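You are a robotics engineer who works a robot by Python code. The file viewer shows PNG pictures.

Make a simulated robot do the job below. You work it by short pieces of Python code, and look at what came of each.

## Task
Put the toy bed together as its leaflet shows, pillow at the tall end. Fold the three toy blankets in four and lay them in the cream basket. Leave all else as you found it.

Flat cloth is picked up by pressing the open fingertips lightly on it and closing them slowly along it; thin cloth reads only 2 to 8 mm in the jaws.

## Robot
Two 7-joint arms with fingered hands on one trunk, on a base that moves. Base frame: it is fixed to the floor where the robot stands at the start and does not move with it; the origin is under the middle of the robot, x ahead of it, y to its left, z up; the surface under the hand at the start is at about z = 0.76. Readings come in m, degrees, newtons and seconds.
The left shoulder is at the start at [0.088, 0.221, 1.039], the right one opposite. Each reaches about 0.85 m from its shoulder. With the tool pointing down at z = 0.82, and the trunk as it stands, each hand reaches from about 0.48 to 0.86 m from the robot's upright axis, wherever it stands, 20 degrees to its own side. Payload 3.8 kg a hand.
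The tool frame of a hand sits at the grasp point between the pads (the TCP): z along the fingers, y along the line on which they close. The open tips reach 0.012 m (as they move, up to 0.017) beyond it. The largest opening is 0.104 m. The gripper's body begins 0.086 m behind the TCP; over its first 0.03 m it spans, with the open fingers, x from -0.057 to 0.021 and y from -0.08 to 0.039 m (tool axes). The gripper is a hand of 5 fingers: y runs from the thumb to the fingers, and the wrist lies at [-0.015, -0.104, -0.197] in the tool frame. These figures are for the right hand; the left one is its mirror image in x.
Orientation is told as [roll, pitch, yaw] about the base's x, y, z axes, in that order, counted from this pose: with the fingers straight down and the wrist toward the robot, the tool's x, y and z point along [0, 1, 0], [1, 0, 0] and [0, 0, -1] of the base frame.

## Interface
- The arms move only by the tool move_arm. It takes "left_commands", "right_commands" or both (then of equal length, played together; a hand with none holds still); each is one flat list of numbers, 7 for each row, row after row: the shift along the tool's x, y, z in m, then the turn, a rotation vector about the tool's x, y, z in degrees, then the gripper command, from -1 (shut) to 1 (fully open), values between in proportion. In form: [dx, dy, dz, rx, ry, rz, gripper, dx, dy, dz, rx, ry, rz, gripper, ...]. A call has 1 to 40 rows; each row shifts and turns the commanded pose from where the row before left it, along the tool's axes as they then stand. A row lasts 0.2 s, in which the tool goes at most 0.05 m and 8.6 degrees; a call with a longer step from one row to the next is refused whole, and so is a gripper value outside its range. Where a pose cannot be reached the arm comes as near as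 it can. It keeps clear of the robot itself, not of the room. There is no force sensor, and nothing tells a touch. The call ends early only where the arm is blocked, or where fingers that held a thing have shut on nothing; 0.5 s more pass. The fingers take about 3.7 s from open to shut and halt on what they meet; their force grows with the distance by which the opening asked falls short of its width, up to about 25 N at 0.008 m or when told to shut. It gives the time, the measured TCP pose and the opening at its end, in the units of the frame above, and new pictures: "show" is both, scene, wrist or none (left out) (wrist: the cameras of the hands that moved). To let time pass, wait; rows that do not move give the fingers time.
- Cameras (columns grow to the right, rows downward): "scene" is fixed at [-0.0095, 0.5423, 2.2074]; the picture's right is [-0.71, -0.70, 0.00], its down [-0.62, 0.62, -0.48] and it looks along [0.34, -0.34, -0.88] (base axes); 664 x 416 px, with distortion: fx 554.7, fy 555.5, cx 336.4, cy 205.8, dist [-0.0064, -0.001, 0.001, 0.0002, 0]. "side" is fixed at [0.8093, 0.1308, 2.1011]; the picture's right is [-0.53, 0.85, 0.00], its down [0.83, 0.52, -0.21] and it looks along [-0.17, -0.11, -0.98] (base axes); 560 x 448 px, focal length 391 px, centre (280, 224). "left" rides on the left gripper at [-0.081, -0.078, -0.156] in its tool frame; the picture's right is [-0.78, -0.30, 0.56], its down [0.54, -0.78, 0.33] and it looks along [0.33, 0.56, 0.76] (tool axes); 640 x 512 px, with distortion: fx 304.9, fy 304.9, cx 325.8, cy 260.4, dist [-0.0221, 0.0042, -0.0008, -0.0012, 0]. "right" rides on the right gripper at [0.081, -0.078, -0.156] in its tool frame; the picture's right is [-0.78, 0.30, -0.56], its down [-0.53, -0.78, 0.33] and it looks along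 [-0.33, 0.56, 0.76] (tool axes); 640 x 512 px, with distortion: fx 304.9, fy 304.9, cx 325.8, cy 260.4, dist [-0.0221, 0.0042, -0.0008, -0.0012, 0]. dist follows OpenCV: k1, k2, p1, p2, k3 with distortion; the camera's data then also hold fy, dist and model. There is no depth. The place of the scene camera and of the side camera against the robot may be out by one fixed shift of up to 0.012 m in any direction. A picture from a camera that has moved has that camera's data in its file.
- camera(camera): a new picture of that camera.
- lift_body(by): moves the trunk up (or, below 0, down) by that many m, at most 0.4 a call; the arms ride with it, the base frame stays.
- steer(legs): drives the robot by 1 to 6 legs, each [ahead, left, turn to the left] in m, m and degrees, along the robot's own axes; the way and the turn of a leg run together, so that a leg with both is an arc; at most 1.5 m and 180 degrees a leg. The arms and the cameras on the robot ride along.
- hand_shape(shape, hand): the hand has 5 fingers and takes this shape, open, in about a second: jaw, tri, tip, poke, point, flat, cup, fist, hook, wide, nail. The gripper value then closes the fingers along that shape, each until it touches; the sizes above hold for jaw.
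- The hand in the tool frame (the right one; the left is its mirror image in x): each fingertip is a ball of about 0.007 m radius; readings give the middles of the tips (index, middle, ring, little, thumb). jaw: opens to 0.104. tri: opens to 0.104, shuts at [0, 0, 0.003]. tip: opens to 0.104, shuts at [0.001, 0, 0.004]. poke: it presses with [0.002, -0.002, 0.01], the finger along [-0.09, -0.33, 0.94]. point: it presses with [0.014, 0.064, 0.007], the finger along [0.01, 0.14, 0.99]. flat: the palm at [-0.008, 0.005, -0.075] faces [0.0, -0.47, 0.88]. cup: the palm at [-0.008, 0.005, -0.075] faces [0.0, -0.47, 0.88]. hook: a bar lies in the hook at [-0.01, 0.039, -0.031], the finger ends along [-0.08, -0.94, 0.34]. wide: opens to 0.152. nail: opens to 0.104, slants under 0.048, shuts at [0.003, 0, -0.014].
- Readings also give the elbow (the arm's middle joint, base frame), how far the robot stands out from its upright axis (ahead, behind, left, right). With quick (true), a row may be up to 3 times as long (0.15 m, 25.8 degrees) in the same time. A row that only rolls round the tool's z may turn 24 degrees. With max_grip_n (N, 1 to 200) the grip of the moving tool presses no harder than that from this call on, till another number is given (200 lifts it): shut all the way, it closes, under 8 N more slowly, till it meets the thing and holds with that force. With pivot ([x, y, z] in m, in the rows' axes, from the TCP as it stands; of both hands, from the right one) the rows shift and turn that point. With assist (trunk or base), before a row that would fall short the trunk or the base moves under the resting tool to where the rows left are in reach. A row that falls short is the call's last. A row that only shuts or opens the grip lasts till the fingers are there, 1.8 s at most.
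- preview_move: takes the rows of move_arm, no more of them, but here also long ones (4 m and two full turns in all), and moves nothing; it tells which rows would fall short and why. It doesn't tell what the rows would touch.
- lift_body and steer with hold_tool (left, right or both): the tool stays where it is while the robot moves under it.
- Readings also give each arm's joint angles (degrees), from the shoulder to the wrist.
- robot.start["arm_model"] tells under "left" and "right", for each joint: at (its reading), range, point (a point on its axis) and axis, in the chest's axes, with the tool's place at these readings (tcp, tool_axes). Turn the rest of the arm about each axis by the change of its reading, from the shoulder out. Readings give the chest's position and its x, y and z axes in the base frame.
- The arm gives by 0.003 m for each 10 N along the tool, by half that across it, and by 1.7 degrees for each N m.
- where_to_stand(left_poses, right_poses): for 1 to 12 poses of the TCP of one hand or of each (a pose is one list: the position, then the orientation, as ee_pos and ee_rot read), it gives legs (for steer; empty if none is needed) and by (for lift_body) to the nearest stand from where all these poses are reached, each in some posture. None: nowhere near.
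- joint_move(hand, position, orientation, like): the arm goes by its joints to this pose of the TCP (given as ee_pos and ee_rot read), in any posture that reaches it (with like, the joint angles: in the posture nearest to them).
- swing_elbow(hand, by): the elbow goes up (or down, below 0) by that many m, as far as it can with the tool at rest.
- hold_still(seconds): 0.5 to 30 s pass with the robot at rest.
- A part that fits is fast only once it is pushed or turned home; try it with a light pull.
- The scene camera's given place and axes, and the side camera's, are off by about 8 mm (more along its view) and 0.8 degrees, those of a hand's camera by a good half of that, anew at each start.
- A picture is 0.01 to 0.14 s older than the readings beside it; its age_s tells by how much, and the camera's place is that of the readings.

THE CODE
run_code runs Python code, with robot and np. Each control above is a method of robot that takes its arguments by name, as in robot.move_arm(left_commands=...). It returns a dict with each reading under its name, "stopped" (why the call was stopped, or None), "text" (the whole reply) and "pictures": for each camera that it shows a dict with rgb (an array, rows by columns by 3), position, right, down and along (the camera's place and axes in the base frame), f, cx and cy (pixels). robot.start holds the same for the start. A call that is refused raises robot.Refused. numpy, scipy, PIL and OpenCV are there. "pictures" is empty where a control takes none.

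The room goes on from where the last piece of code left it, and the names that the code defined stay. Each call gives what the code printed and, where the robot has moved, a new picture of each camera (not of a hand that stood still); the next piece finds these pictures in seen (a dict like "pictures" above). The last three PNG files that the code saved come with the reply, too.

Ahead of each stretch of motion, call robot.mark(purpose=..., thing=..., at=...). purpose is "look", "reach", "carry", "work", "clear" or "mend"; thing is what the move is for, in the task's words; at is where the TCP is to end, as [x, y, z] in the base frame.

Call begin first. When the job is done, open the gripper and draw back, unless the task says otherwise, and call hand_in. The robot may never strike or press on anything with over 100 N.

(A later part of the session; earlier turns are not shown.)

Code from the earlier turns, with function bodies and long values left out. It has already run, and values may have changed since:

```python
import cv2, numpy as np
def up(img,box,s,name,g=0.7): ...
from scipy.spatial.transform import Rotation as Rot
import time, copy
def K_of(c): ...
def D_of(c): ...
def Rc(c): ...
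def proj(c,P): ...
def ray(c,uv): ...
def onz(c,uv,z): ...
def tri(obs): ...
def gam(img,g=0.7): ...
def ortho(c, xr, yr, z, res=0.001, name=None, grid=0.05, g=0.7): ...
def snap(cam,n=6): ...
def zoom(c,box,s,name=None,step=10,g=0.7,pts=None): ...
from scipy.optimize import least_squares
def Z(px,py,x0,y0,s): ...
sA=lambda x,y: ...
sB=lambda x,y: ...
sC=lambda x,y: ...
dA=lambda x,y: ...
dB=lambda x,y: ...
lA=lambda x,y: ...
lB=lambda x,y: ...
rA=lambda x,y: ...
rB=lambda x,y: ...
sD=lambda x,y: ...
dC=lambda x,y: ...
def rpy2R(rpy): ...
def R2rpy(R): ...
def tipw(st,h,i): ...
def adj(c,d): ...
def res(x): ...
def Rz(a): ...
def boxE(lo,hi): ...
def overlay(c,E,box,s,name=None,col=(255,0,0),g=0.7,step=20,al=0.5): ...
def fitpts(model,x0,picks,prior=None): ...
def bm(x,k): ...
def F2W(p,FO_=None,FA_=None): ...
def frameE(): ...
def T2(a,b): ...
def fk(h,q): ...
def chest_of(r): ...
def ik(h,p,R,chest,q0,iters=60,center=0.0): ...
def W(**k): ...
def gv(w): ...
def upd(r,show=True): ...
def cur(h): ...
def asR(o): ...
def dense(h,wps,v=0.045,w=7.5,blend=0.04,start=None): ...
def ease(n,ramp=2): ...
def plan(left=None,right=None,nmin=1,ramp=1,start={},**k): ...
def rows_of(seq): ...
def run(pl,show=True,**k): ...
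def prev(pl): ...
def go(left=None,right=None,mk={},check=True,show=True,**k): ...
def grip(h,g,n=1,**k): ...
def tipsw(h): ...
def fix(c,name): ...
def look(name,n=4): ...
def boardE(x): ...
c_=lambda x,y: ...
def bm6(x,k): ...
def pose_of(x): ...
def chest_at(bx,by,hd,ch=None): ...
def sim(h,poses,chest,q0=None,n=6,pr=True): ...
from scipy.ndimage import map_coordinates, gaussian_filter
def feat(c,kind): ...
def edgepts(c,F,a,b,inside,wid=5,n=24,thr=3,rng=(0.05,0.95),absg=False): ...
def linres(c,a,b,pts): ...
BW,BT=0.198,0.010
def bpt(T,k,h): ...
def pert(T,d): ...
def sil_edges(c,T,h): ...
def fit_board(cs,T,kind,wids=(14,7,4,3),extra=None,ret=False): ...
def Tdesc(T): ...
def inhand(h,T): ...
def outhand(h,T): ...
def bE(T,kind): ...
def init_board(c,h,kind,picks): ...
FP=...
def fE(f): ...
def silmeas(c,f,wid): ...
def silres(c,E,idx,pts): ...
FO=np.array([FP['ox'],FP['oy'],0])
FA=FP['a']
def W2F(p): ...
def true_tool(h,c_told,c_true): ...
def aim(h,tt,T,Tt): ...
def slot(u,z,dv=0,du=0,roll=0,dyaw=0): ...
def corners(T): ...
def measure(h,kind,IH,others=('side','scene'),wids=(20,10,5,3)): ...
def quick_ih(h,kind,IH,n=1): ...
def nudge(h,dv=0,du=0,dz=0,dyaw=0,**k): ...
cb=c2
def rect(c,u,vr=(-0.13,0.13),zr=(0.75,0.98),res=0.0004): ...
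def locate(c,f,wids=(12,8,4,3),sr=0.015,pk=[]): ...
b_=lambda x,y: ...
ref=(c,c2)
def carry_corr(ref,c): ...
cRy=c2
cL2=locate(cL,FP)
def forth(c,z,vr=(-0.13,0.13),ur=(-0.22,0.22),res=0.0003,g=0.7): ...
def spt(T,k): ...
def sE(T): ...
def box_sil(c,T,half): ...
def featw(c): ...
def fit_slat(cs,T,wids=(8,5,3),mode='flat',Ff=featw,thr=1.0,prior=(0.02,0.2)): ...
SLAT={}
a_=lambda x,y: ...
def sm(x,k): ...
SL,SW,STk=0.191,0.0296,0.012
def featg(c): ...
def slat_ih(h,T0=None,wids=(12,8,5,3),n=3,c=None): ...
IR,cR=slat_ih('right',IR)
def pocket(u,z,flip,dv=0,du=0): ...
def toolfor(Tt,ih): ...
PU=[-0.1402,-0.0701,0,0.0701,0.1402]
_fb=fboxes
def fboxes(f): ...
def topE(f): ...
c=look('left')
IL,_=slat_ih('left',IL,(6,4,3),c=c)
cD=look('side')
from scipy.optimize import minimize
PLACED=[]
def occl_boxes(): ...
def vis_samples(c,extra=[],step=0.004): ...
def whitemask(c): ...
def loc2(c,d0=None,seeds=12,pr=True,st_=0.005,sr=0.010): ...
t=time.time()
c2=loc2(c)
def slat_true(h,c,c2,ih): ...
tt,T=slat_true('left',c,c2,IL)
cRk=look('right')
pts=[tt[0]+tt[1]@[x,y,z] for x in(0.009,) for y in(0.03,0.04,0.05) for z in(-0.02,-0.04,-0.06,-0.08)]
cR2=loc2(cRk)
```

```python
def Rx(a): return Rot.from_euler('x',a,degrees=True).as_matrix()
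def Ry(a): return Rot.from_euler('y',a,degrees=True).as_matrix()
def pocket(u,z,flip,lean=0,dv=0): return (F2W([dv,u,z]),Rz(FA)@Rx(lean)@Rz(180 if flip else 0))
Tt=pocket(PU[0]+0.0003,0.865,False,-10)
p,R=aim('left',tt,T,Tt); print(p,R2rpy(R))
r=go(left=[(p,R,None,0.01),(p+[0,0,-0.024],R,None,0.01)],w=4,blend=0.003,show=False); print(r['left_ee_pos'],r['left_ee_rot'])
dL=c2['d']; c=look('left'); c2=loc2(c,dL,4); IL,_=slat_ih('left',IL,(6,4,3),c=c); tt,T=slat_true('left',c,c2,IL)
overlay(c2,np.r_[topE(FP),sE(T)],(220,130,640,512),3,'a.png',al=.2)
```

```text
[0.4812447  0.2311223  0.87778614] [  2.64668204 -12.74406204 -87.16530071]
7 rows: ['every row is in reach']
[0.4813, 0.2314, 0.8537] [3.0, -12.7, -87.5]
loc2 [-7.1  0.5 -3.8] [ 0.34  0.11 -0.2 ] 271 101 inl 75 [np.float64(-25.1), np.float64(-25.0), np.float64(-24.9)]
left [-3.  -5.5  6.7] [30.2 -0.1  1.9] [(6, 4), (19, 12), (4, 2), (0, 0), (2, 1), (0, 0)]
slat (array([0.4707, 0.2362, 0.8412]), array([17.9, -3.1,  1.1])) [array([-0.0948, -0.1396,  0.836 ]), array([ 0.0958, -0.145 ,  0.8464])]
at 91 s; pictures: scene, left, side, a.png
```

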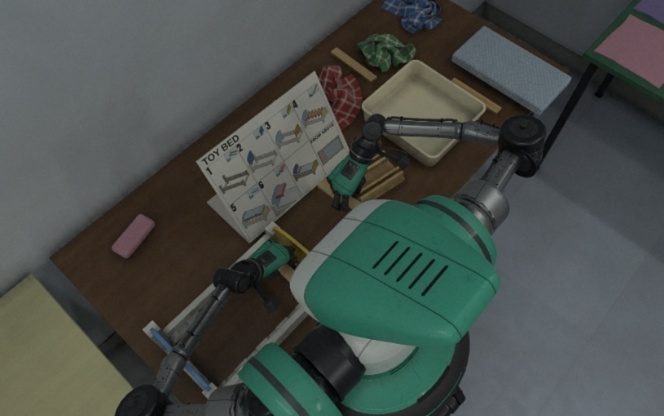

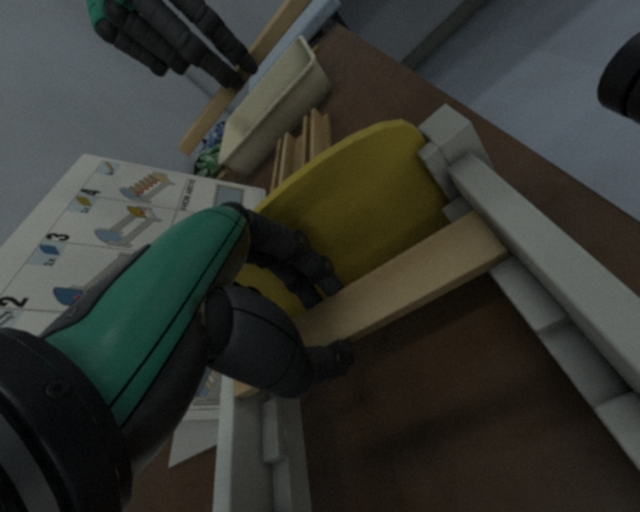

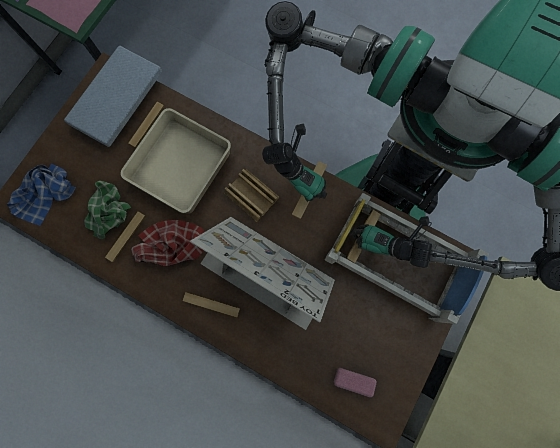

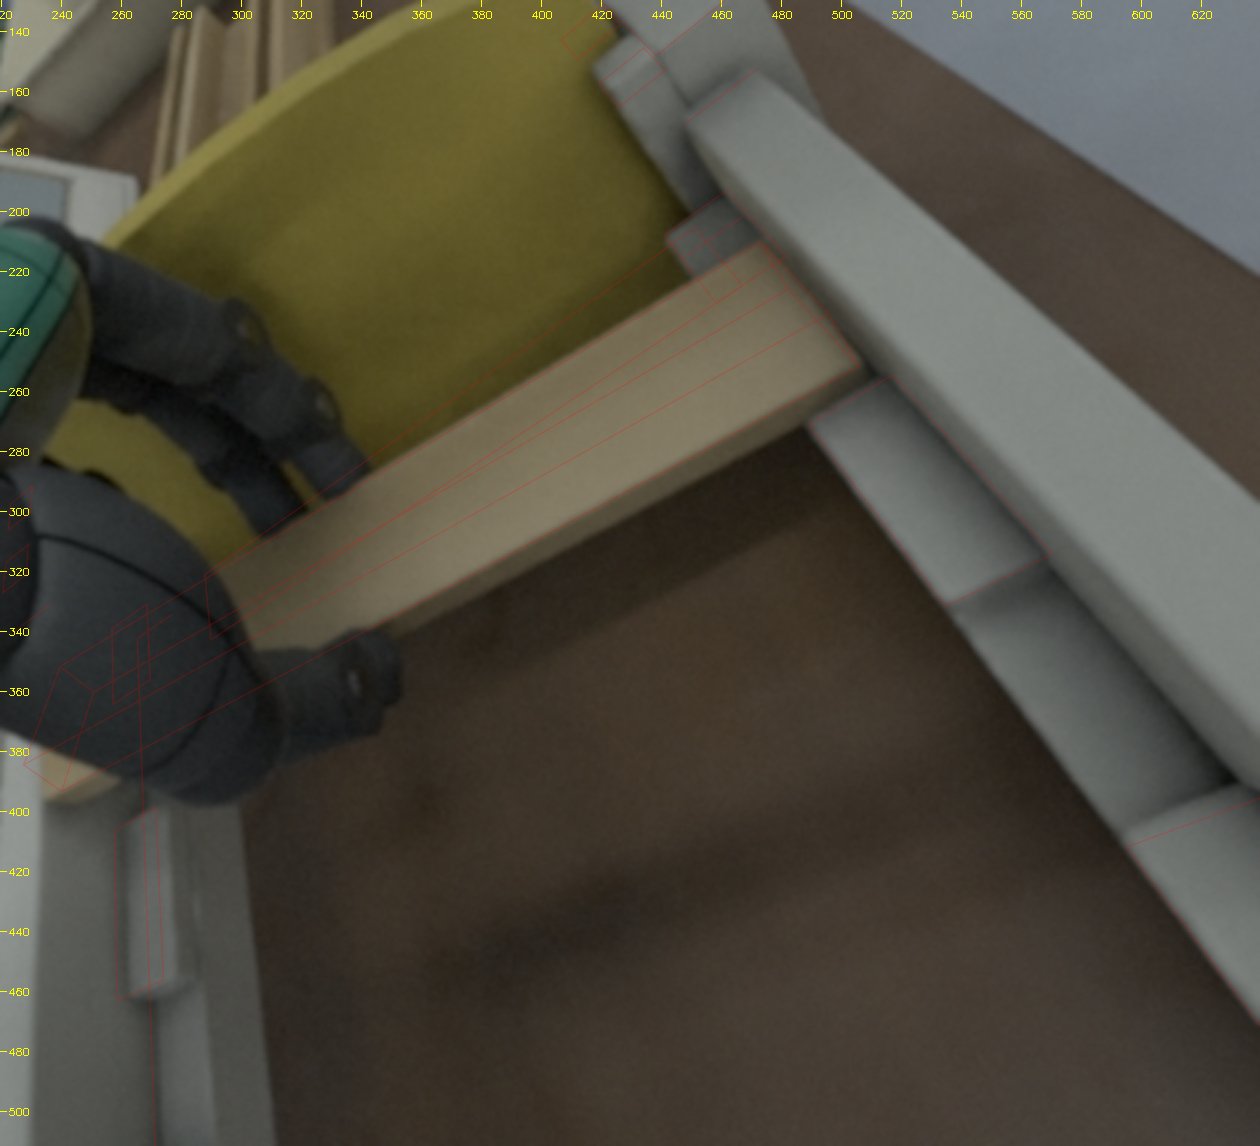

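```python
def refine_frame(views,keys,wids=(3,2.5,2),placed=None):
    global FO,FA
    views=list(views); F0=dict(FP)
    for wid in wids:
        Ms=[]
        E0=fE(FP); 
        for c in views:
            P,Tn=vis_samples(c); near=cv2.dilate(whitemask(c).astype(np.uint8),np.ones((5,5)))>0
            # edge index of each sample
            A,Bv=E0[:,0],E0[:,1]-E0[:,0]; s=np.clip(((P[:,None]-A)*Bv).sum(2)/(Bv**2).sum(1),0,1); D=np.linalg.norm(P[:,None]-A-s[...,None]*Bv,axis=2)+(np.abs(Tn@(Bv/np.linalg.norm(Bv,axis=1)[:,None]).T)<.9); idx=D.argmin(1)
            uv=proj(c,P); t=proj(c,P+Tn*1e-3)-uv; t/=np.linalg.norm(t,axis=1)[:,None]+1e-9; N=np.c_[-t[:,1],t[:,0]]
            ss=np.arange(-wid,wid+.01,.25); Q=uv[:,None]+ss[None,:,None]*N[:,None]
            v=map_coordinates(gaussian_filter(c['rgb'][...,2].astype(np.float32),0.7),[Q[...,1],Q[...,0]],order=3); g=np.abs(np.gradient(v,axis=1))*4; k=g.argmax(1)
            ok=(k>0)&(k<len(ss)-1)&(g.max(1)>0.03*v.mean(1))&near[uv[:,1].astype(int),uv[:,0].astype(int)]
            Ms.append((idx[ok],Q[np.arange(len(P)),k][ok]))
        nk=len(keys)
        def r_(x):
            f=dict(FP); f.update({k:FP[k]+x[i] for i,k in enumerate(keys)}); E=fE(f); out=[np.array([(f[k]-F0[k])/0.002 for k in keys])]
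            for j,(c,(idx,pts)) in enumerate(zip(views,Ms)):
                d=x[nk+6*j:nk+6*j+6]; out+=[d[:3]/0.004,d[3:]/0.008,silres(adj(c,d),E,idx,pts)]
            return np.concatenate(out)
        s=least_squares(r_,np.zeros(nk+6*len(views)),loss='cauchy',f_scale=0.5,x_scale=0.002)
        views=[adj(c,s.x[nk+6*j:nk+6*j+6]) for j,c in enumerate(views)]
        FP.update({k:FP[k]+s.x[i] for i,k in enumerate(keys)})
    print({k:round(float(FP[k]),4) for k in keys},[len(m[0]) for m in Ms],(np.abs(s.fun)<.6).mean()); return views
cRn=loc2(look('right'))
vs=refine_frame([c2,loc2(cRy,pr=False),cL2,cR2,cRn,loc2(cb,pr=False),loc2(ref[1],pr=False)],['ri','ro','li','kt','lt','lb','pw','rt','dl'])
c2n=vs[0]
a_=lambda x,y:Z(x,y,220,130,3)
def slat_pick(c,T0,pk):
    s=least_squares(lambda d:np.r_[np.concatenate([proj(c,spt(pert(T0,d),k))[0]-uv for k,uv in pk]),d[:3]/0.004,d[3:]/0.07],np.zeros(6),x_scale=0.01); return pert(T0,s.x),s.fun[:-6].round(1)
Tn,e=slat_pick(c2n,pocket(PU[0],0.843,False,-10),[((-1,-1,1),a_(762,240)),((-1,1,1),a_(862,362)),((1,1,1),a_(38,798)),((1,1,-1),a_(72,804))]); print(Tdesc(Tn),e,[W2F(spt(Tn,(s,0,-1))).round(4) for s in(-1,1)])
overlay(c2n,np.r_[topE(FP),sE(Tn)],(220,130,640,512),3,'a.png',al=.2)
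```

```text
loc2 [ 2.2 -2.8 -5. ] [-0.27  0.43  0.24] 588 259 inl 219 [np.float64(-54.3), np.float64(-54.2), np.float64(-54.2)]
{'ri': 0.0978, 'ro': 0.1134, 'li': 0.0823, 'kt': 0.8262, 'lt': 0.8183, 'lb': 0.8011, 'pw': 0.0163, 'rt': 0.8509, 'dl': 0.0003} [119, 135, 289, 271, 264, 454, 220] 0.8491403216860788
(array([0.4709, 0.2397, 0.8418]), array([-8.7, -5. ,  1.9])) [ 0.3 -0.1 -0.3  0.  -0.9  0.4  0.9 -0.4] [array([-0.0938, -0.1383,  0.8276]), array([ 0.0964, -0.141 ,  0.8442])]
at 91 s; pictures: a.png
```

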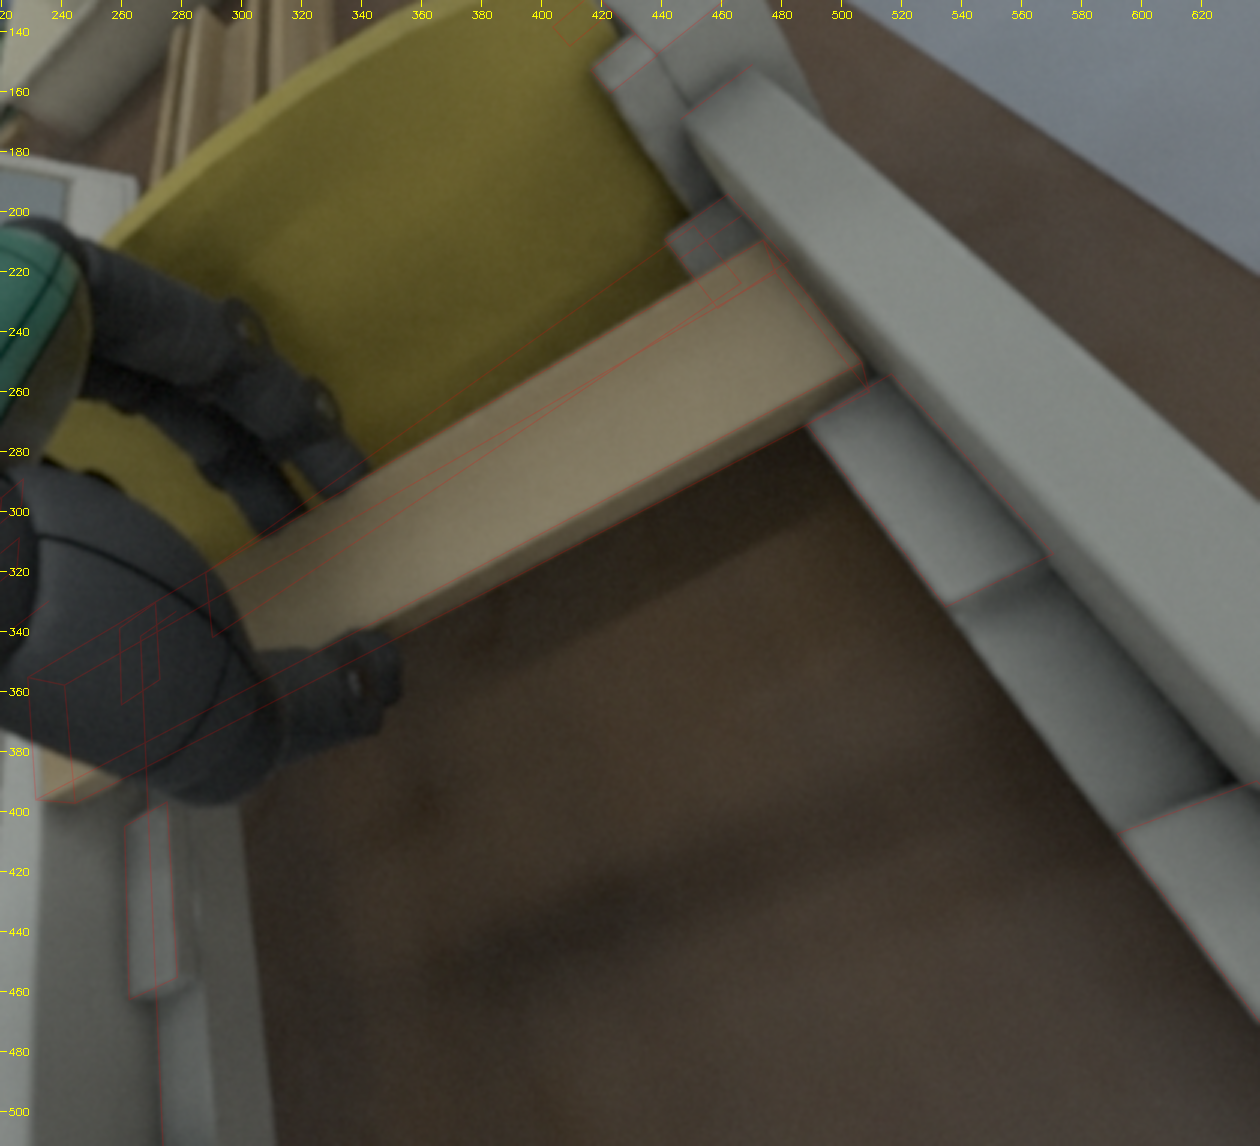

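```python
tt=true_tool('left',c,c2n); IL=(tt[1].T@(Tn[0]-tt[0]),tt[1].T@Tn[1])
p,R=aim('left',tt,Tn,pocket(PU[0]-0.0002,0.838,False,-9,dv=-0.0005)); print(p,R2rpy(R))
r=go(left=[(p,R,None,0.004),(p+[0,0,-0.0105],R,None,0.004)],w=2,blend=0.001,show=False,check=False); print(r['left_ee_pos'],r['left_ee_rot'],p+[0,0,-0.0105])
c=look('left'); c2=loc2(c,dL,4); tt,T=slat_true('left',c,c2,IL)
overlay(c2,np.r_[topE(FP),sE(T)],(220,130,640,512),3,'a.png',al=.15)
```

```text
[0.48089827 0.22976596 0.84968222] [ -2.13995358 -12.98687246 -85.58639786]
[0.4812, 0.2298, 0.8401] [-2.2, -13.3, -85.7] [0.48089827 0.22976596 0.83918222]
loc2 [-5.   1.8 -1.7] [ 0.58  0.43 -0.62] 274 110 inl 87 [np.float64(-26.5), np.float64(-26.0), np.float64(-25.9)]
slat (array([0.4702, 0.2382, 0.8288]), array([-9.3,  0.2,  2.4])) [array([-0.0955, -0.1397,  0.8292]), array([ 0.0955, -0.1407,  0.8284])]
at 92 s; pictures: scene, left, side, a.png
```

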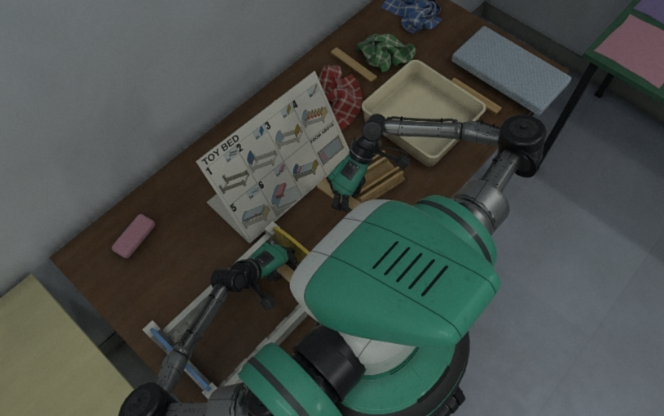

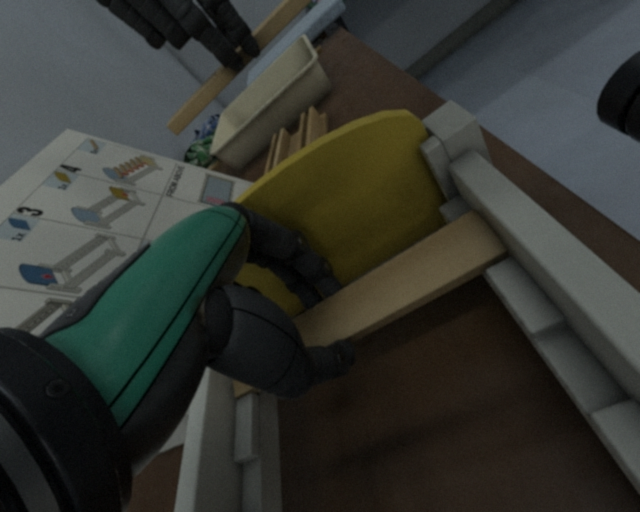

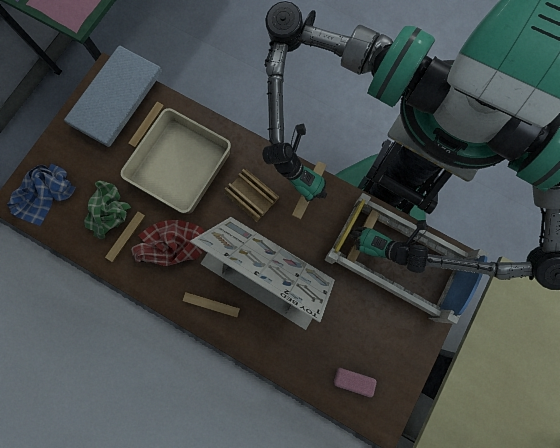

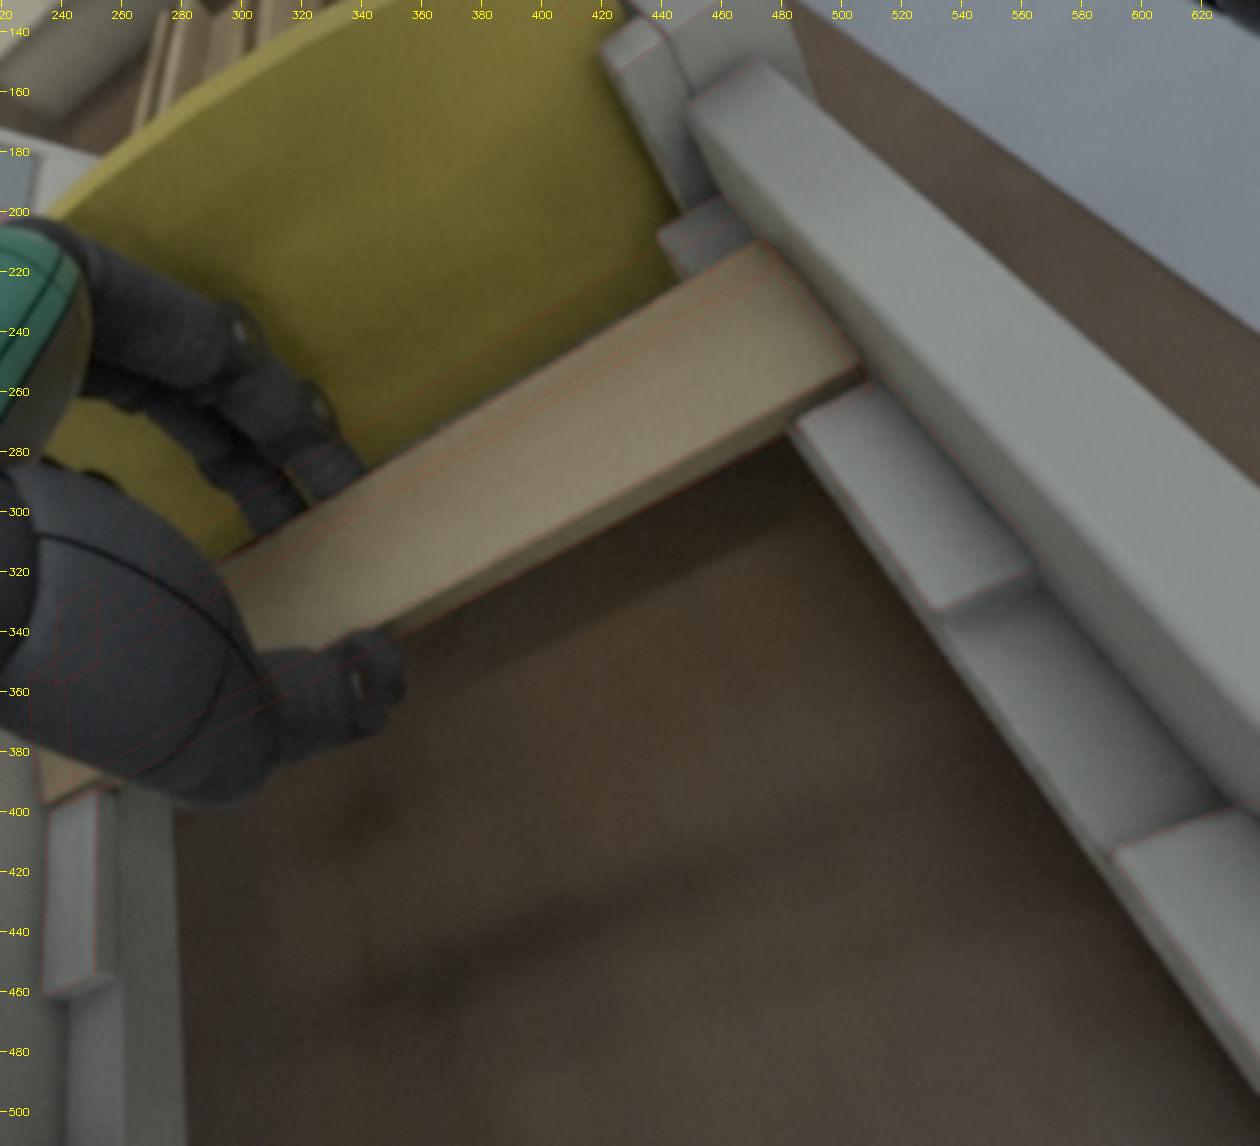

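```python
robot.mark(purpose='clear',thing='slat',at=[0.56,0.66,1.06])
p,R=cur('left')
r=go(left=[(p+[0,0,-0.001],R,gv(0.036))],nmin=5,check=False,show=False); print(r['left_gripper_width'])
p,R=cur('left')
r=go(left=[(p-R[:,2]*0.035,R,None,0.02),(p+[0,0.06,0.13],None,gv(0.05))],show=False)
c=look('left'); c2=loc2(c,dL,4); PLACED.append(PU[0])
overlay(c2,sE(pocket(PU[0],FP['lt']+.006,False)),(260,130,600,460),3,'a.png',al=.25)
robot.mark(purpose='carry',thing='slat',at=[0.457,0.518,0.83])
pR,RR=toolfor(pocket(PU[4],0.872,True,10),IR); print(pR,R2rpy(RR))
pR=pR+[-0.002,0.001,0.004]
r=go(left=[([0.52,0.52,1.07],[0,0,-60],None),([0.56,0.68,1.07],[0,0,-30],None)],right=[([0.462,0.12,0.965],None,None,0.025),([0.458,0.49,0.955],RR,None),(pR+[0,-0.003,0.02],RR,None),(pR+[0,-0.003,0],RR,None,0.02)])
c=look('right'); c2=loc2(c); dR=c2['d']; IR,_=slat_ih('right',IR,(6,4,3),c=c); tt,T=slat_true('right',c,c2,IR)
overlay(c2,np.r_[topE(FP),sE(T)],(20,110,460,512),3,'b.png',al=.25)
```

```text
0.0342
6 rows: ['every row is in reach']
loc2 [-6.   1.4 -1.9] [ 0.18  0.15 -0.38] 355 221 inl 168 [np.float64(-49.3), np.float64(-49.2), np.float64(-49.2)]
[0.45599769 0.52087087 0.87380584] [ -0.30469121 -10.28080328  91.69693916]
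16 rows: ['every row is in reach']
t 99.7 stopped: None base [0.1349, 0.2699, -0.3] chest [0.122, 0.2698, 1.2306]
  left [0.5597, 0.6806, 1.0703] [-0.1, 0.3, -29.9] w 0.0472 q [76.7, 98.1, -68.1, 109.4, 106.5, -59.3, -21.1] elb [0.151, 0.784, 1.2429]
  right [0.4533, 0.5188, 0.8779] [-0.2, -10.2, 91.8] w 0.0238 q [59.4, 3.7, -85.1, 88.2, 65.1, -44.5, -13.1] elb [0.4052, 0.059, 1.0648]
   ["left joints allow a turn about the tool's z of: [150.0, -110.0]", "right joints allow a turn about the tool's z of: [90.0, -70.0]"]
loc2 [ 1.4  0.8 -9.3] [-0.07 -0.36  0.17] 292 99 inl 89 [np.float64(-20.6), np.float64(-20.5), np.float64(-20.5)]
right [-0.8 -2.   1.6] [ 1.1 -1.  -0.4] [(20, 19), (14, 10), (4, 4), (10, 10), (2, 1), (2, 0)]
slat (array([0.4562, 0.518 , 0.867 ]), array([  -9. ,    1.7, -177.8])) [array([0.0949, 0.139 , 0.8698]), array([-0.096 ,  0.1408,  0.8642])]
at 100 s; pictures: scene, right, left, side, a.png, b.png
```

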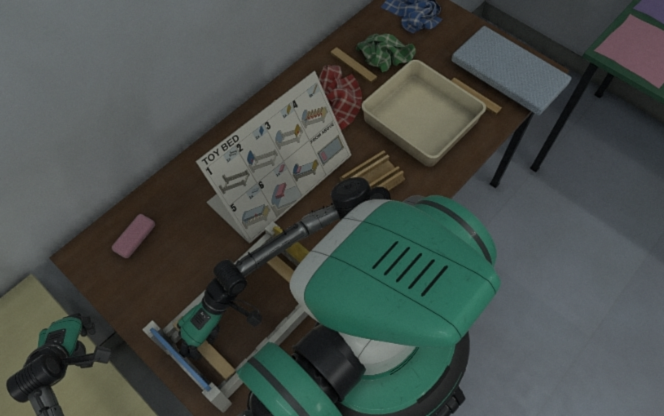

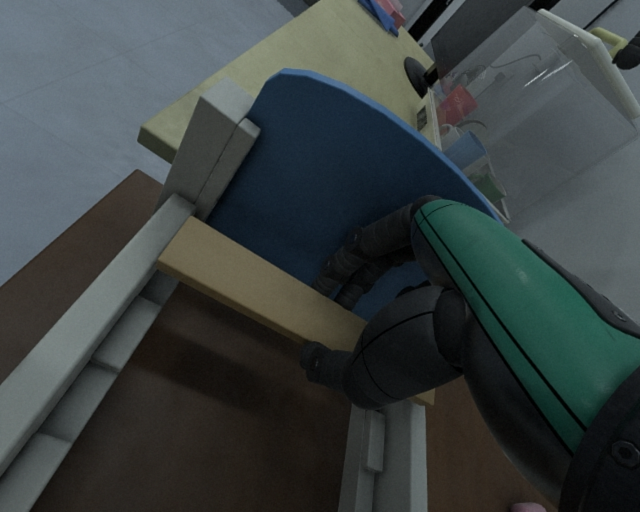

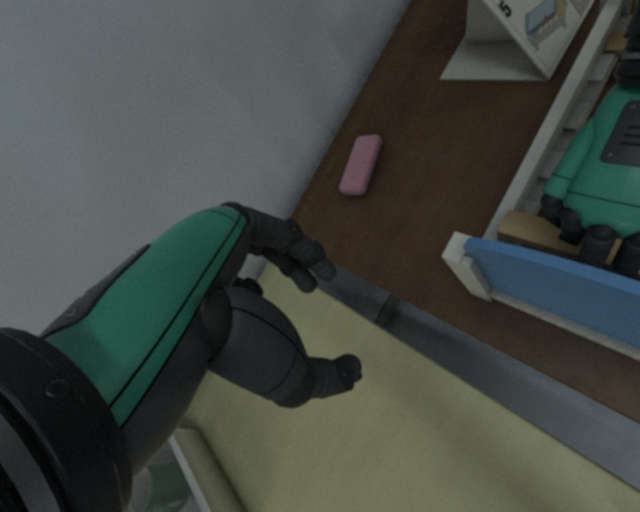

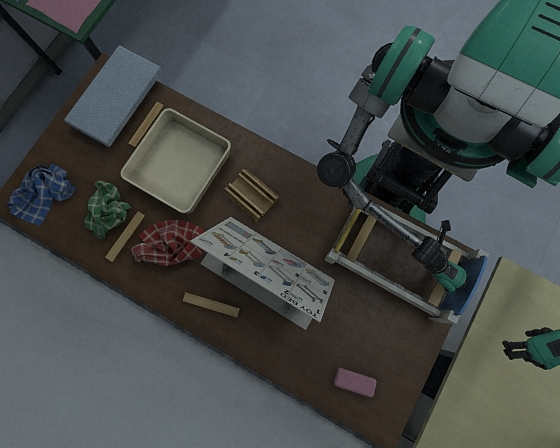

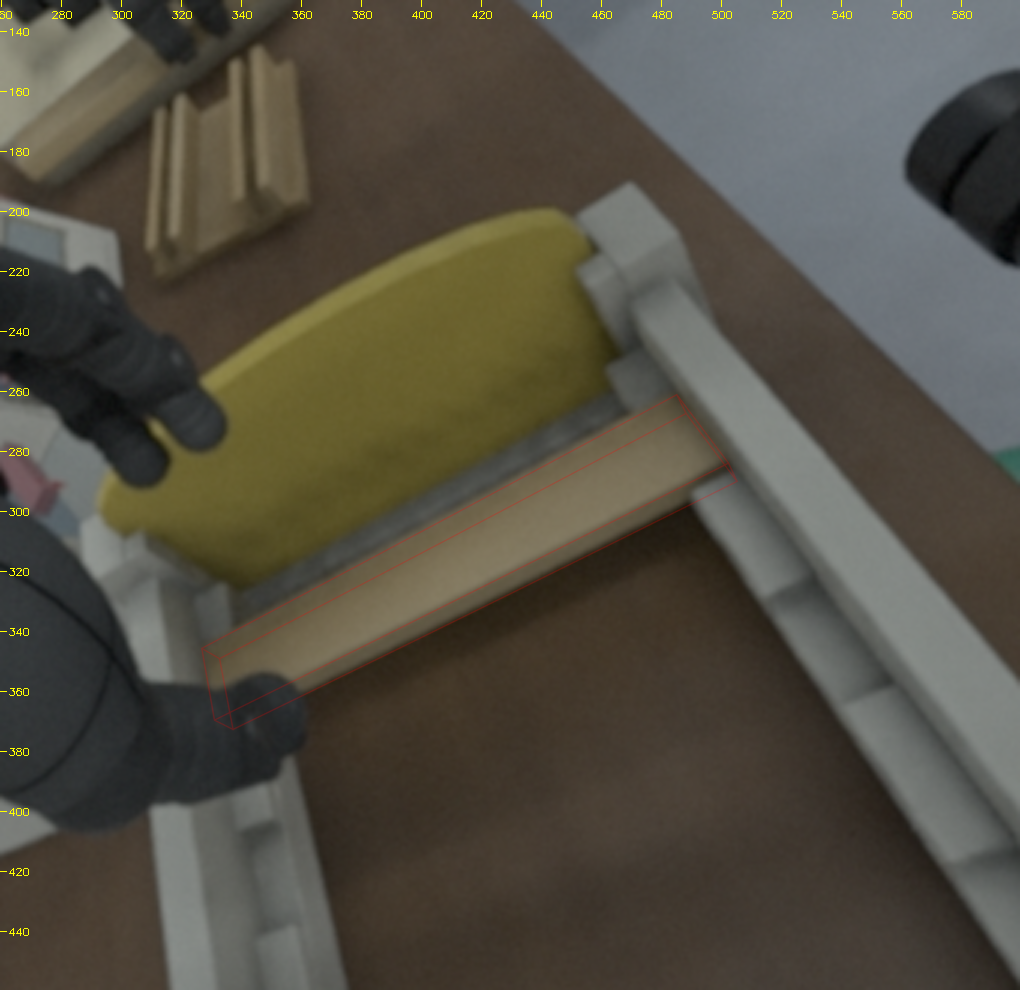

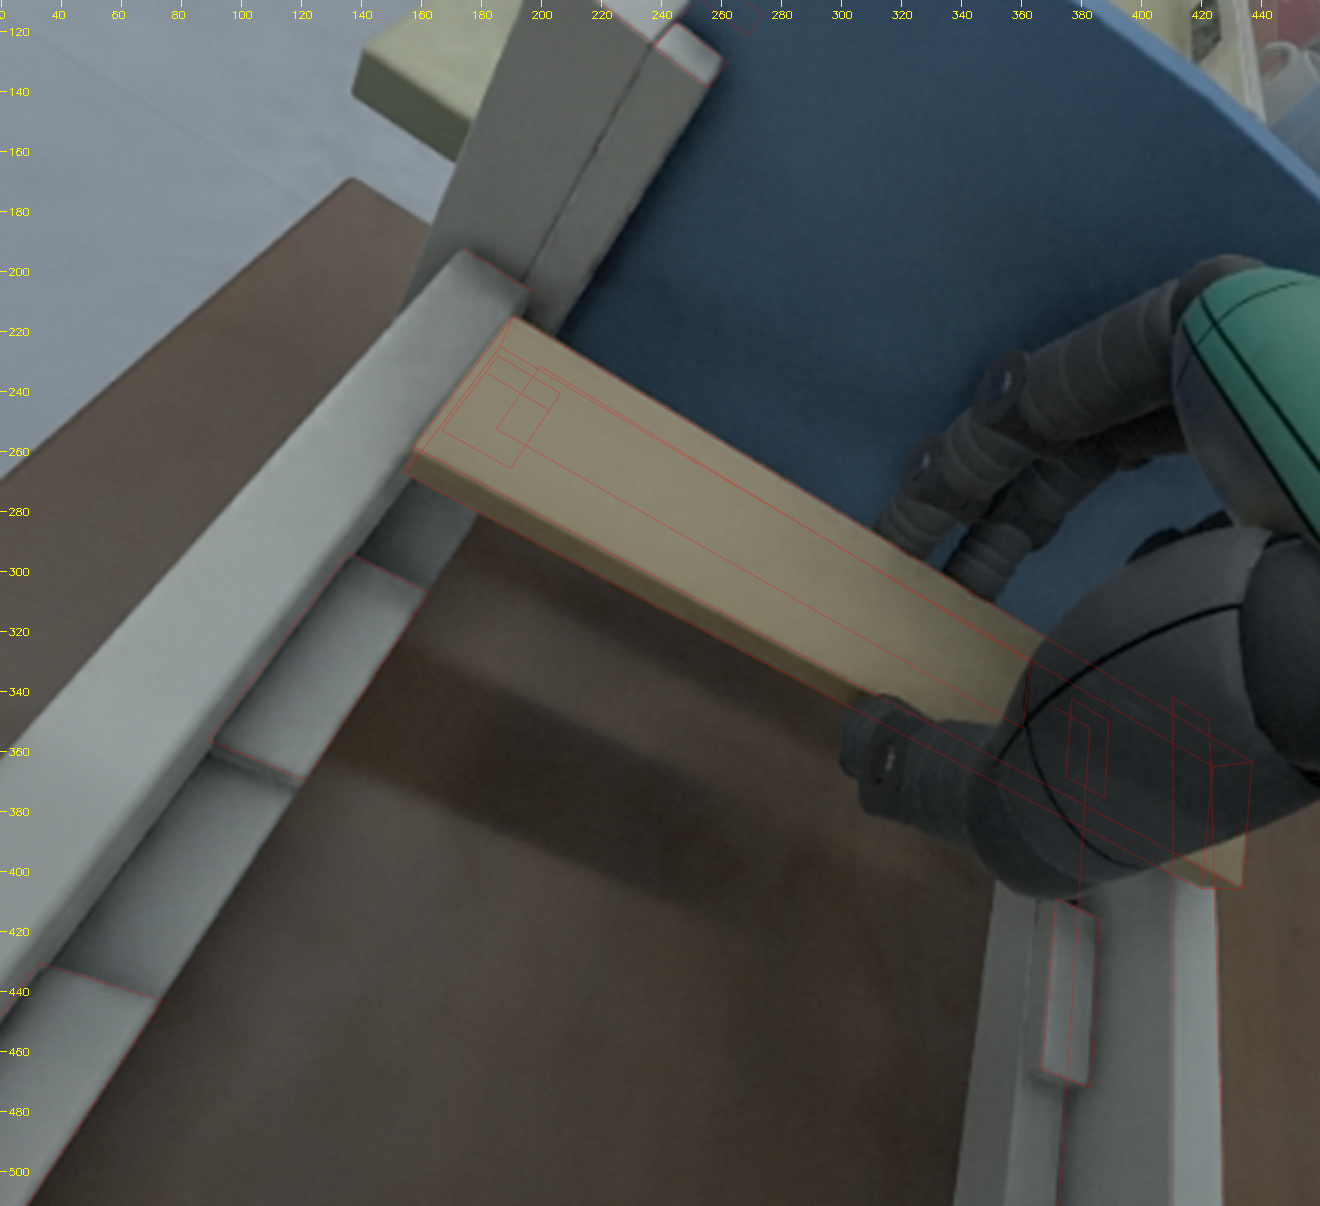

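```python
p,R=aim('right',tt,T,pocket(PU[4],0.862,True,9,dv=-0.0003)); print(p,R2rpy(R))
r=go(right=[(p,R,None,0.004),(p+[0,0,-0.0345],R,None,0.006)],w=2,blend=0.001,show=False,check=False); print(r['right_ee_pos'],r['right_ee_rot'],p+[0,0,-0.0345])
c=look('right'); c2=loc2(c,dR,4); tt,T=slat_true('right',c,c2,IR)
overlay(c2,np.r_[sE(T)],(100,170,460,460),3,'b.png',al=.2)
```

```text
[0.45356818 0.51910826 0.87292244] [  1.48178452 -10.16810221  92.06094292]
[0.4533, 0.5188, 0.8381] [1.3, -10.3, 92.0] [0.45356818 0.51910826 0.83842244]
loc2 [ 1.   1.6 -9.2] [-0.31 -0.43  0.17] 299 112 inl 89 [np.float64(-27.7), np.float64(-27.6), np.float64(-27.5)]
slat (array([0.4559, 0.5182, 0.8269]), array([  -8.9,    0.2, -177.3])) [array([0.0947, 0.14  , 0.8273]), array([-0.0963,  0.1403,  0.8265])]
at 102 s; pictures: scene, right, side, b.png
```

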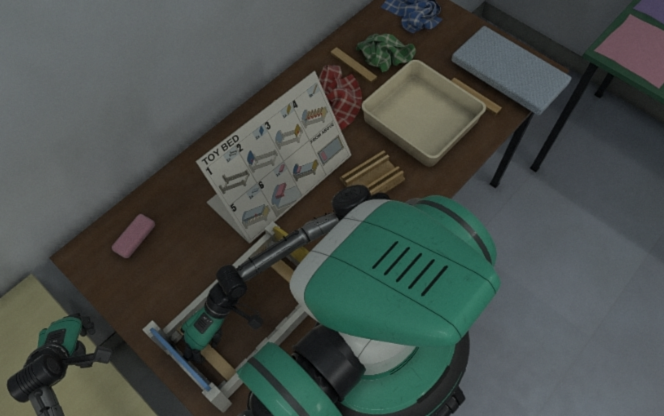

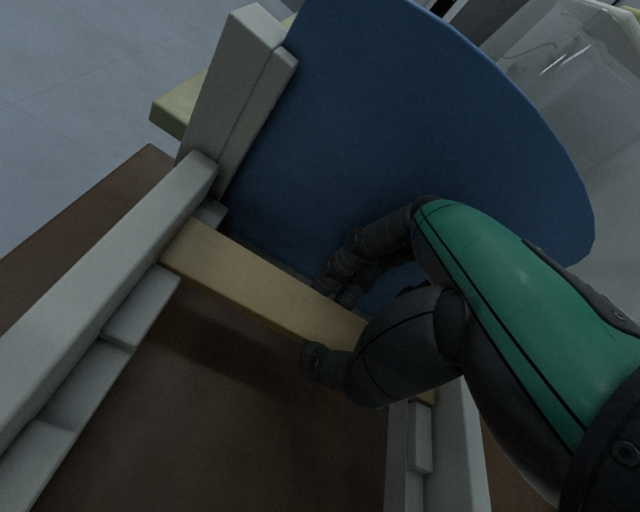

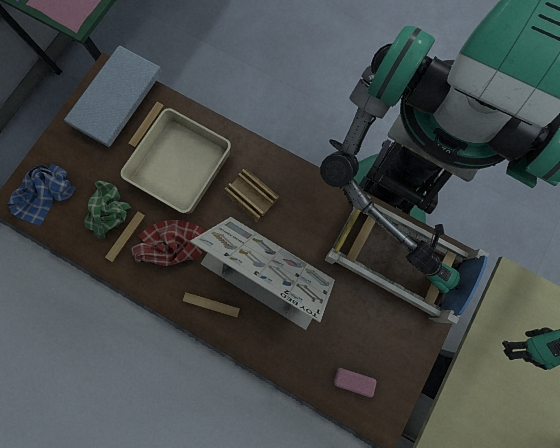

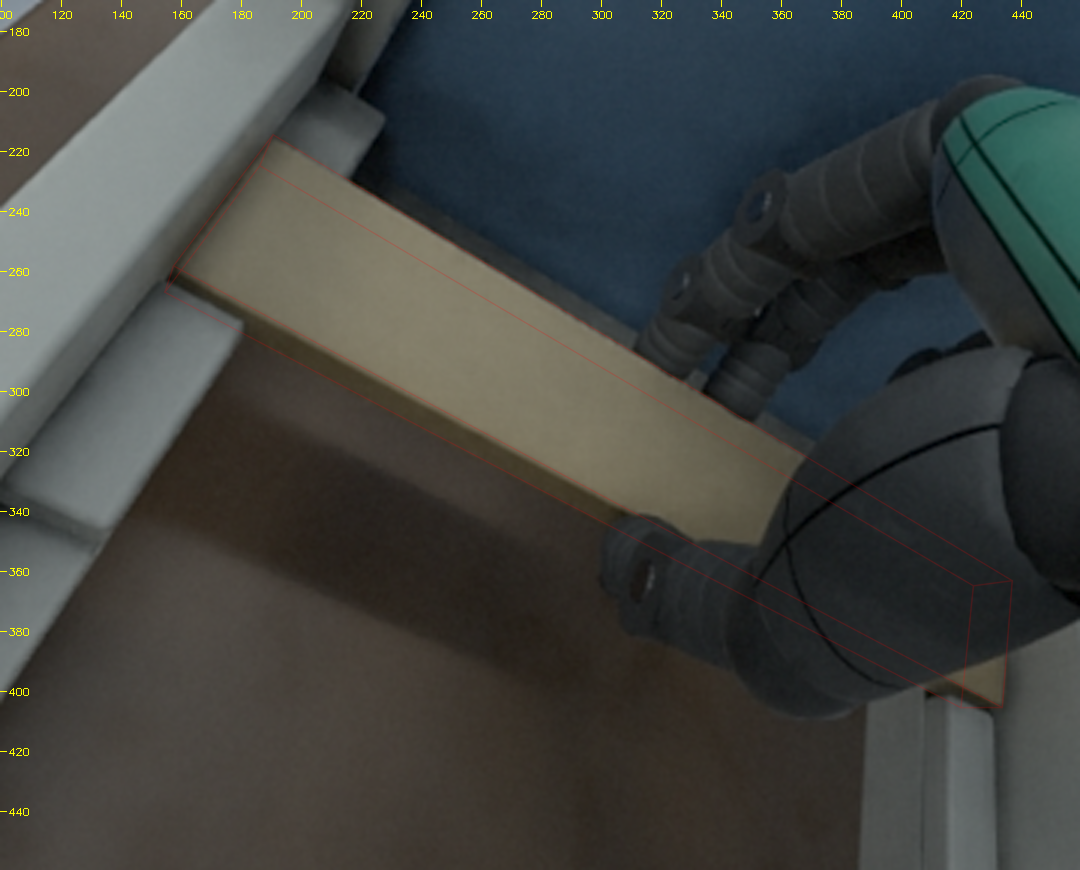

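```python
robot.mark(purpose='clear',thing='slat',at=[0.52,0.08,1.04])
p,R=cur('right')
r=go(right=[(p,R,gv(0.036))],nmin=5,check=False,show=False); print(r['right_gripper_width'])
r=go(right=[(p-R[:,2]*0.035,R,None,0.02),(p+[0,-0.06,0.13],None,gv(0.05))],show=False)
c=look('right'); c2=loc2(c,dR,4); PLACED.append(PU[4])
overlay(c2,sE(pocket(PU[4],FP['lt']+.006,False)),(100,170,400,420),3,'a.png',al=.25)
LEAF=np.array([[0.7864,0.2418,1.0244],[0.7929,-0.1793,1.0245],[0.640,-0.181,0.764],[0.634,0.2395,0.764]])
uu,vv=np.meshgrid(np.linspace(0,1,60),np.linspace(0,1,45))
LP=(LEAF[0]*((1-uu)*(1-vv))[...,None]+LEAF[1]*(uu*(1-vv))[...,None]+LEAF[2]*(uu*vv)[...,None]+LEAF[3]*((1-uu)*vv)[...,None]).reshape(-1,3)
LP=np.r_[LP,[[0.82+(0.74-0.82)*s,y,0.76+(0.94-0.76)*s] for y in(-0.09,0.155) for s in np.linspace(0,1,20)]]
from scipy.spatial import cKDTree
LT=cKDTree(LP)
def spheres(h,q,chest):
    cp,cRm=chest; p,R,pts,axs=fk(h,q); m=1 if h=='right' else -1; S=[]
    S+=[(pts[3]+axs[3]*a,0.055) for a in(-.025,.025)]+[(pts[3]+(pts[4]-pts[3])*.8,0.045)]+[(pts[4]+(pts[5]-pts[4])*s,0.03) for s in np.linspace(0,1,8)]
    S+=[(pts[5]+axs[5]*a,0.038) for a in(-.03,.03)]+[(pts[6],0.04)]
    S+=[(p+R@[m*x,y,z],r) for x,y,z,r in[(.081,-.078,-.156,.025),(-.017,-.03,-.11,.045),(-.017,0,-.08,.045),(0,-.045,-.06,.025),(0,.03,-.03,.02),(0,-.03,-.02,.015)]]
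    return np.array([cRm@a+cp for a,_ in S]),np.array([b for _,b in S])
def clear(h,q,chest): P,rr=spheres(h,q,chest); return (LT.query(P)[0]-rr).min()
def chl(dz):
    s=-dz/0.17; a=np.radians(3.83+(15.85-3.83)*s); return (np.array([-0.012+0.06*s,0,1.2305-0.18*s]),Ry(np.degrees(a)))
def slat_grasp(k,yawsign,s,lean,z=0.771):
    T=SLAT[k]; ax=T[1][:,0]; yaw=np.degrees(np.arctan2(ax[1],ax[0]))+90*yawsign
    R=rpy2R([0,0,yaw]); p=np.r_[T[0][:2],z]+R[:,0]*s; return p,R@Ry(lean)
pC,RC=slat_grasp('C',1,-0.06,10); print(pC,R2rpy(RC),pC+RC@[-.015,-.104,-.197])
pD,RD=slat_grasp('D',-1,-0.05,8); print(pD,R2rpy(RD),pD+RD@[.015,-.104,-.197])
qR=[60,40,-75,70,60,-50,20]; qL=[60,40,-75,70,60,-50,-20]
for dz in(-0.17,-0.1):
  for bx,by,hd in[(.18,-.25,20),(.18,-.25,30),(.18,-.35,30),(.2,-.3,25),(.2,-.2,15),(.15,-.25,35)]:
    ch=chest_at(bx,by,hd,chl(dz)); q,e,ea,pts=ik('right',pC,RC,ch,qR,100,0.1); print('C',dz,bx,by,hd,q.round(0),round(e,3),pts[3].round(2),round(clear('right',q,ch),3))
  for bx,by,hd in[(.18,-.5,0),(.18,-.45,-10),(.18,-.35,-20),(.2,-.55,0)]:
    ch=chest_at(bx,by,hd,chl(dz)); q,e,ea,pts=ik('left',pD,RD,ch,qL,100,0.1); print('D',dz,bx,by,hd,q.round(0),round(e,3),pts[3].round(2),round(clear('left',q,ch),3))
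W(right_poses=[list(pC)+list(R2rpy(RC))]);W(left_poses=[list(pD)+list(R2rpy(RD))]);
```

```text
0.0371
6 rows: ['every row is in reach']
loc2 [ 0.9  2.3 -8. ] [-0.41 -0.33  0.11] 394 213 inl 203 [np.float64(-47.2), np.float64(-47.1), np.float64(-46.9)]
[ 0.94371525 -0.12775119  0.771     ] [10.          0.         16.06089757] [ 0.85732553 -0.20359271  0.9624024 ]
[ 0.84483434 -0.45503461  0.771     ] [  8.           0.         -89.52051878] [ 0.83140138 -0.35114338  0.96817041]
C -0.17 0.18 -0.25 20 [ 85.  25. -64.  58.  52. -58.  39.] 0.0 [ 0.62 -0.43  0.95] 0.034
C -0.17 0.18 -0.25 30 [ 80.  44. -62.  73.  52. -59.  45.] 0.0 [ 0.64 -0.45  0.95] 0.034
C -0.17 0.18 -0.35 30 [ 86.  25. -64.  55.  48. -59.  46.] 0.0 [ 0.64 -0.45  0.96] 0.034
C -0.17 0.2 -0.3 25 [ 84.  28. -64.  65.  48. -61.  48.] 0.0 [ 0.65 -0.46  0.95] 0.034
C -0.17 0.2 -0.2 15 [ 84.  27. -65.  65.  52. -59.  38.] 0.0 [ 0.62 -0.43  0.95] 0.034
C -0.17 0.15 -0.25 35 [ 79.  49. -60.  69.  56. -57.  41.] 0.0 [ 0.62 -0.44  0.96] 0.034
D -0.17 0.18 -0.5 0 [ 85.  20. -63.  57.  92. -70. -65.] 0.0 [ 0.54 -0.2   0.95] 0.072
D -0.17 0.18 -0.45 -10 [ 82.  32. -62.  70.  90. -67. -55.] 0.0 [ 0.57 -0.16  0.95] 0.04
D -0.17 0.18 -0.35 -20 [ 80.  36. -61.  74.  85. -63. -44.] 0.0 [ 0.61 -0.11  0.94] 0.007
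D -0.17 0.2 -0.55 0 [ 83.  30. -62.  67.  94. -71. -65.] 0.0 [ 0.54 -0.21  0.95] 0.071
C -0.1 0.18 -0.25 20 [ 79.  13. -66.  34.  55. -45.  29.] 0.0 [ 0.59 -0.38  1.02] 0.034
C -0.1 0.18 -0.25 30 [ 73.  36. -65.  57.  52. -48.  41.] 0.0 [ 0.62 -0.42  1.01] 0.034
C -0.1 0.18 -0.35 30 [ 81.  12. -66.  27.  52. -44.  36.] 0.0 [ 0.6  -0.4   1.03] 0.034
C -0.1 0.2 -0.3 25 [ 77.  19. -67.  45.  49. -48.  42.] 0.0 [ 0.62 -0.43  1.01] 0.034
C -0.1 0.2 -0.2 15 [ 77.  18. -67.  46.  54. -47.  31.] 0.0 [ 0.59 -0.39  1.01] 0.034
C -0.1 0.15 -0.25 35 [ 73.  40. -64.  52.  56. -46.  36.] 0.0 [ 0.6  -0.41  1.02] 0.034
D -0.1 0.18 -0.5 0 [ 79.   9. -63.  32.  94. -66. -81.] 0.0 [ 0.52 -0.26  1.02] 0.106
D -0.1 0.18 -0.45 -10 [ 74.  25. -64.  53.  92. -61. -67.] 0.0 [ 0.55 -0.19  1.  ] 0.071
D -0.1 0.18 -0.35 -20 [ 73.  29. -64.  59.  87. -56. -55.] 0.0 [ 0.58 -0.14  1.  ] 0.04
D -0.1 0.2 -0.55 0 [ 75.  21. -64.  49.  95. -66. -77.] 0.0 [ 0.52 -0.25  1.01] 0.099
legs: [[0.075, -0.225, 0.0], [0.0, 0.0, 15.0]] by: -0.2
legs: [[0.075, -0.525, 0.0], [0.0, 0.0, -30.0]] by: -0.2
at 105 s; pictures: scene, right, side, a.png
```

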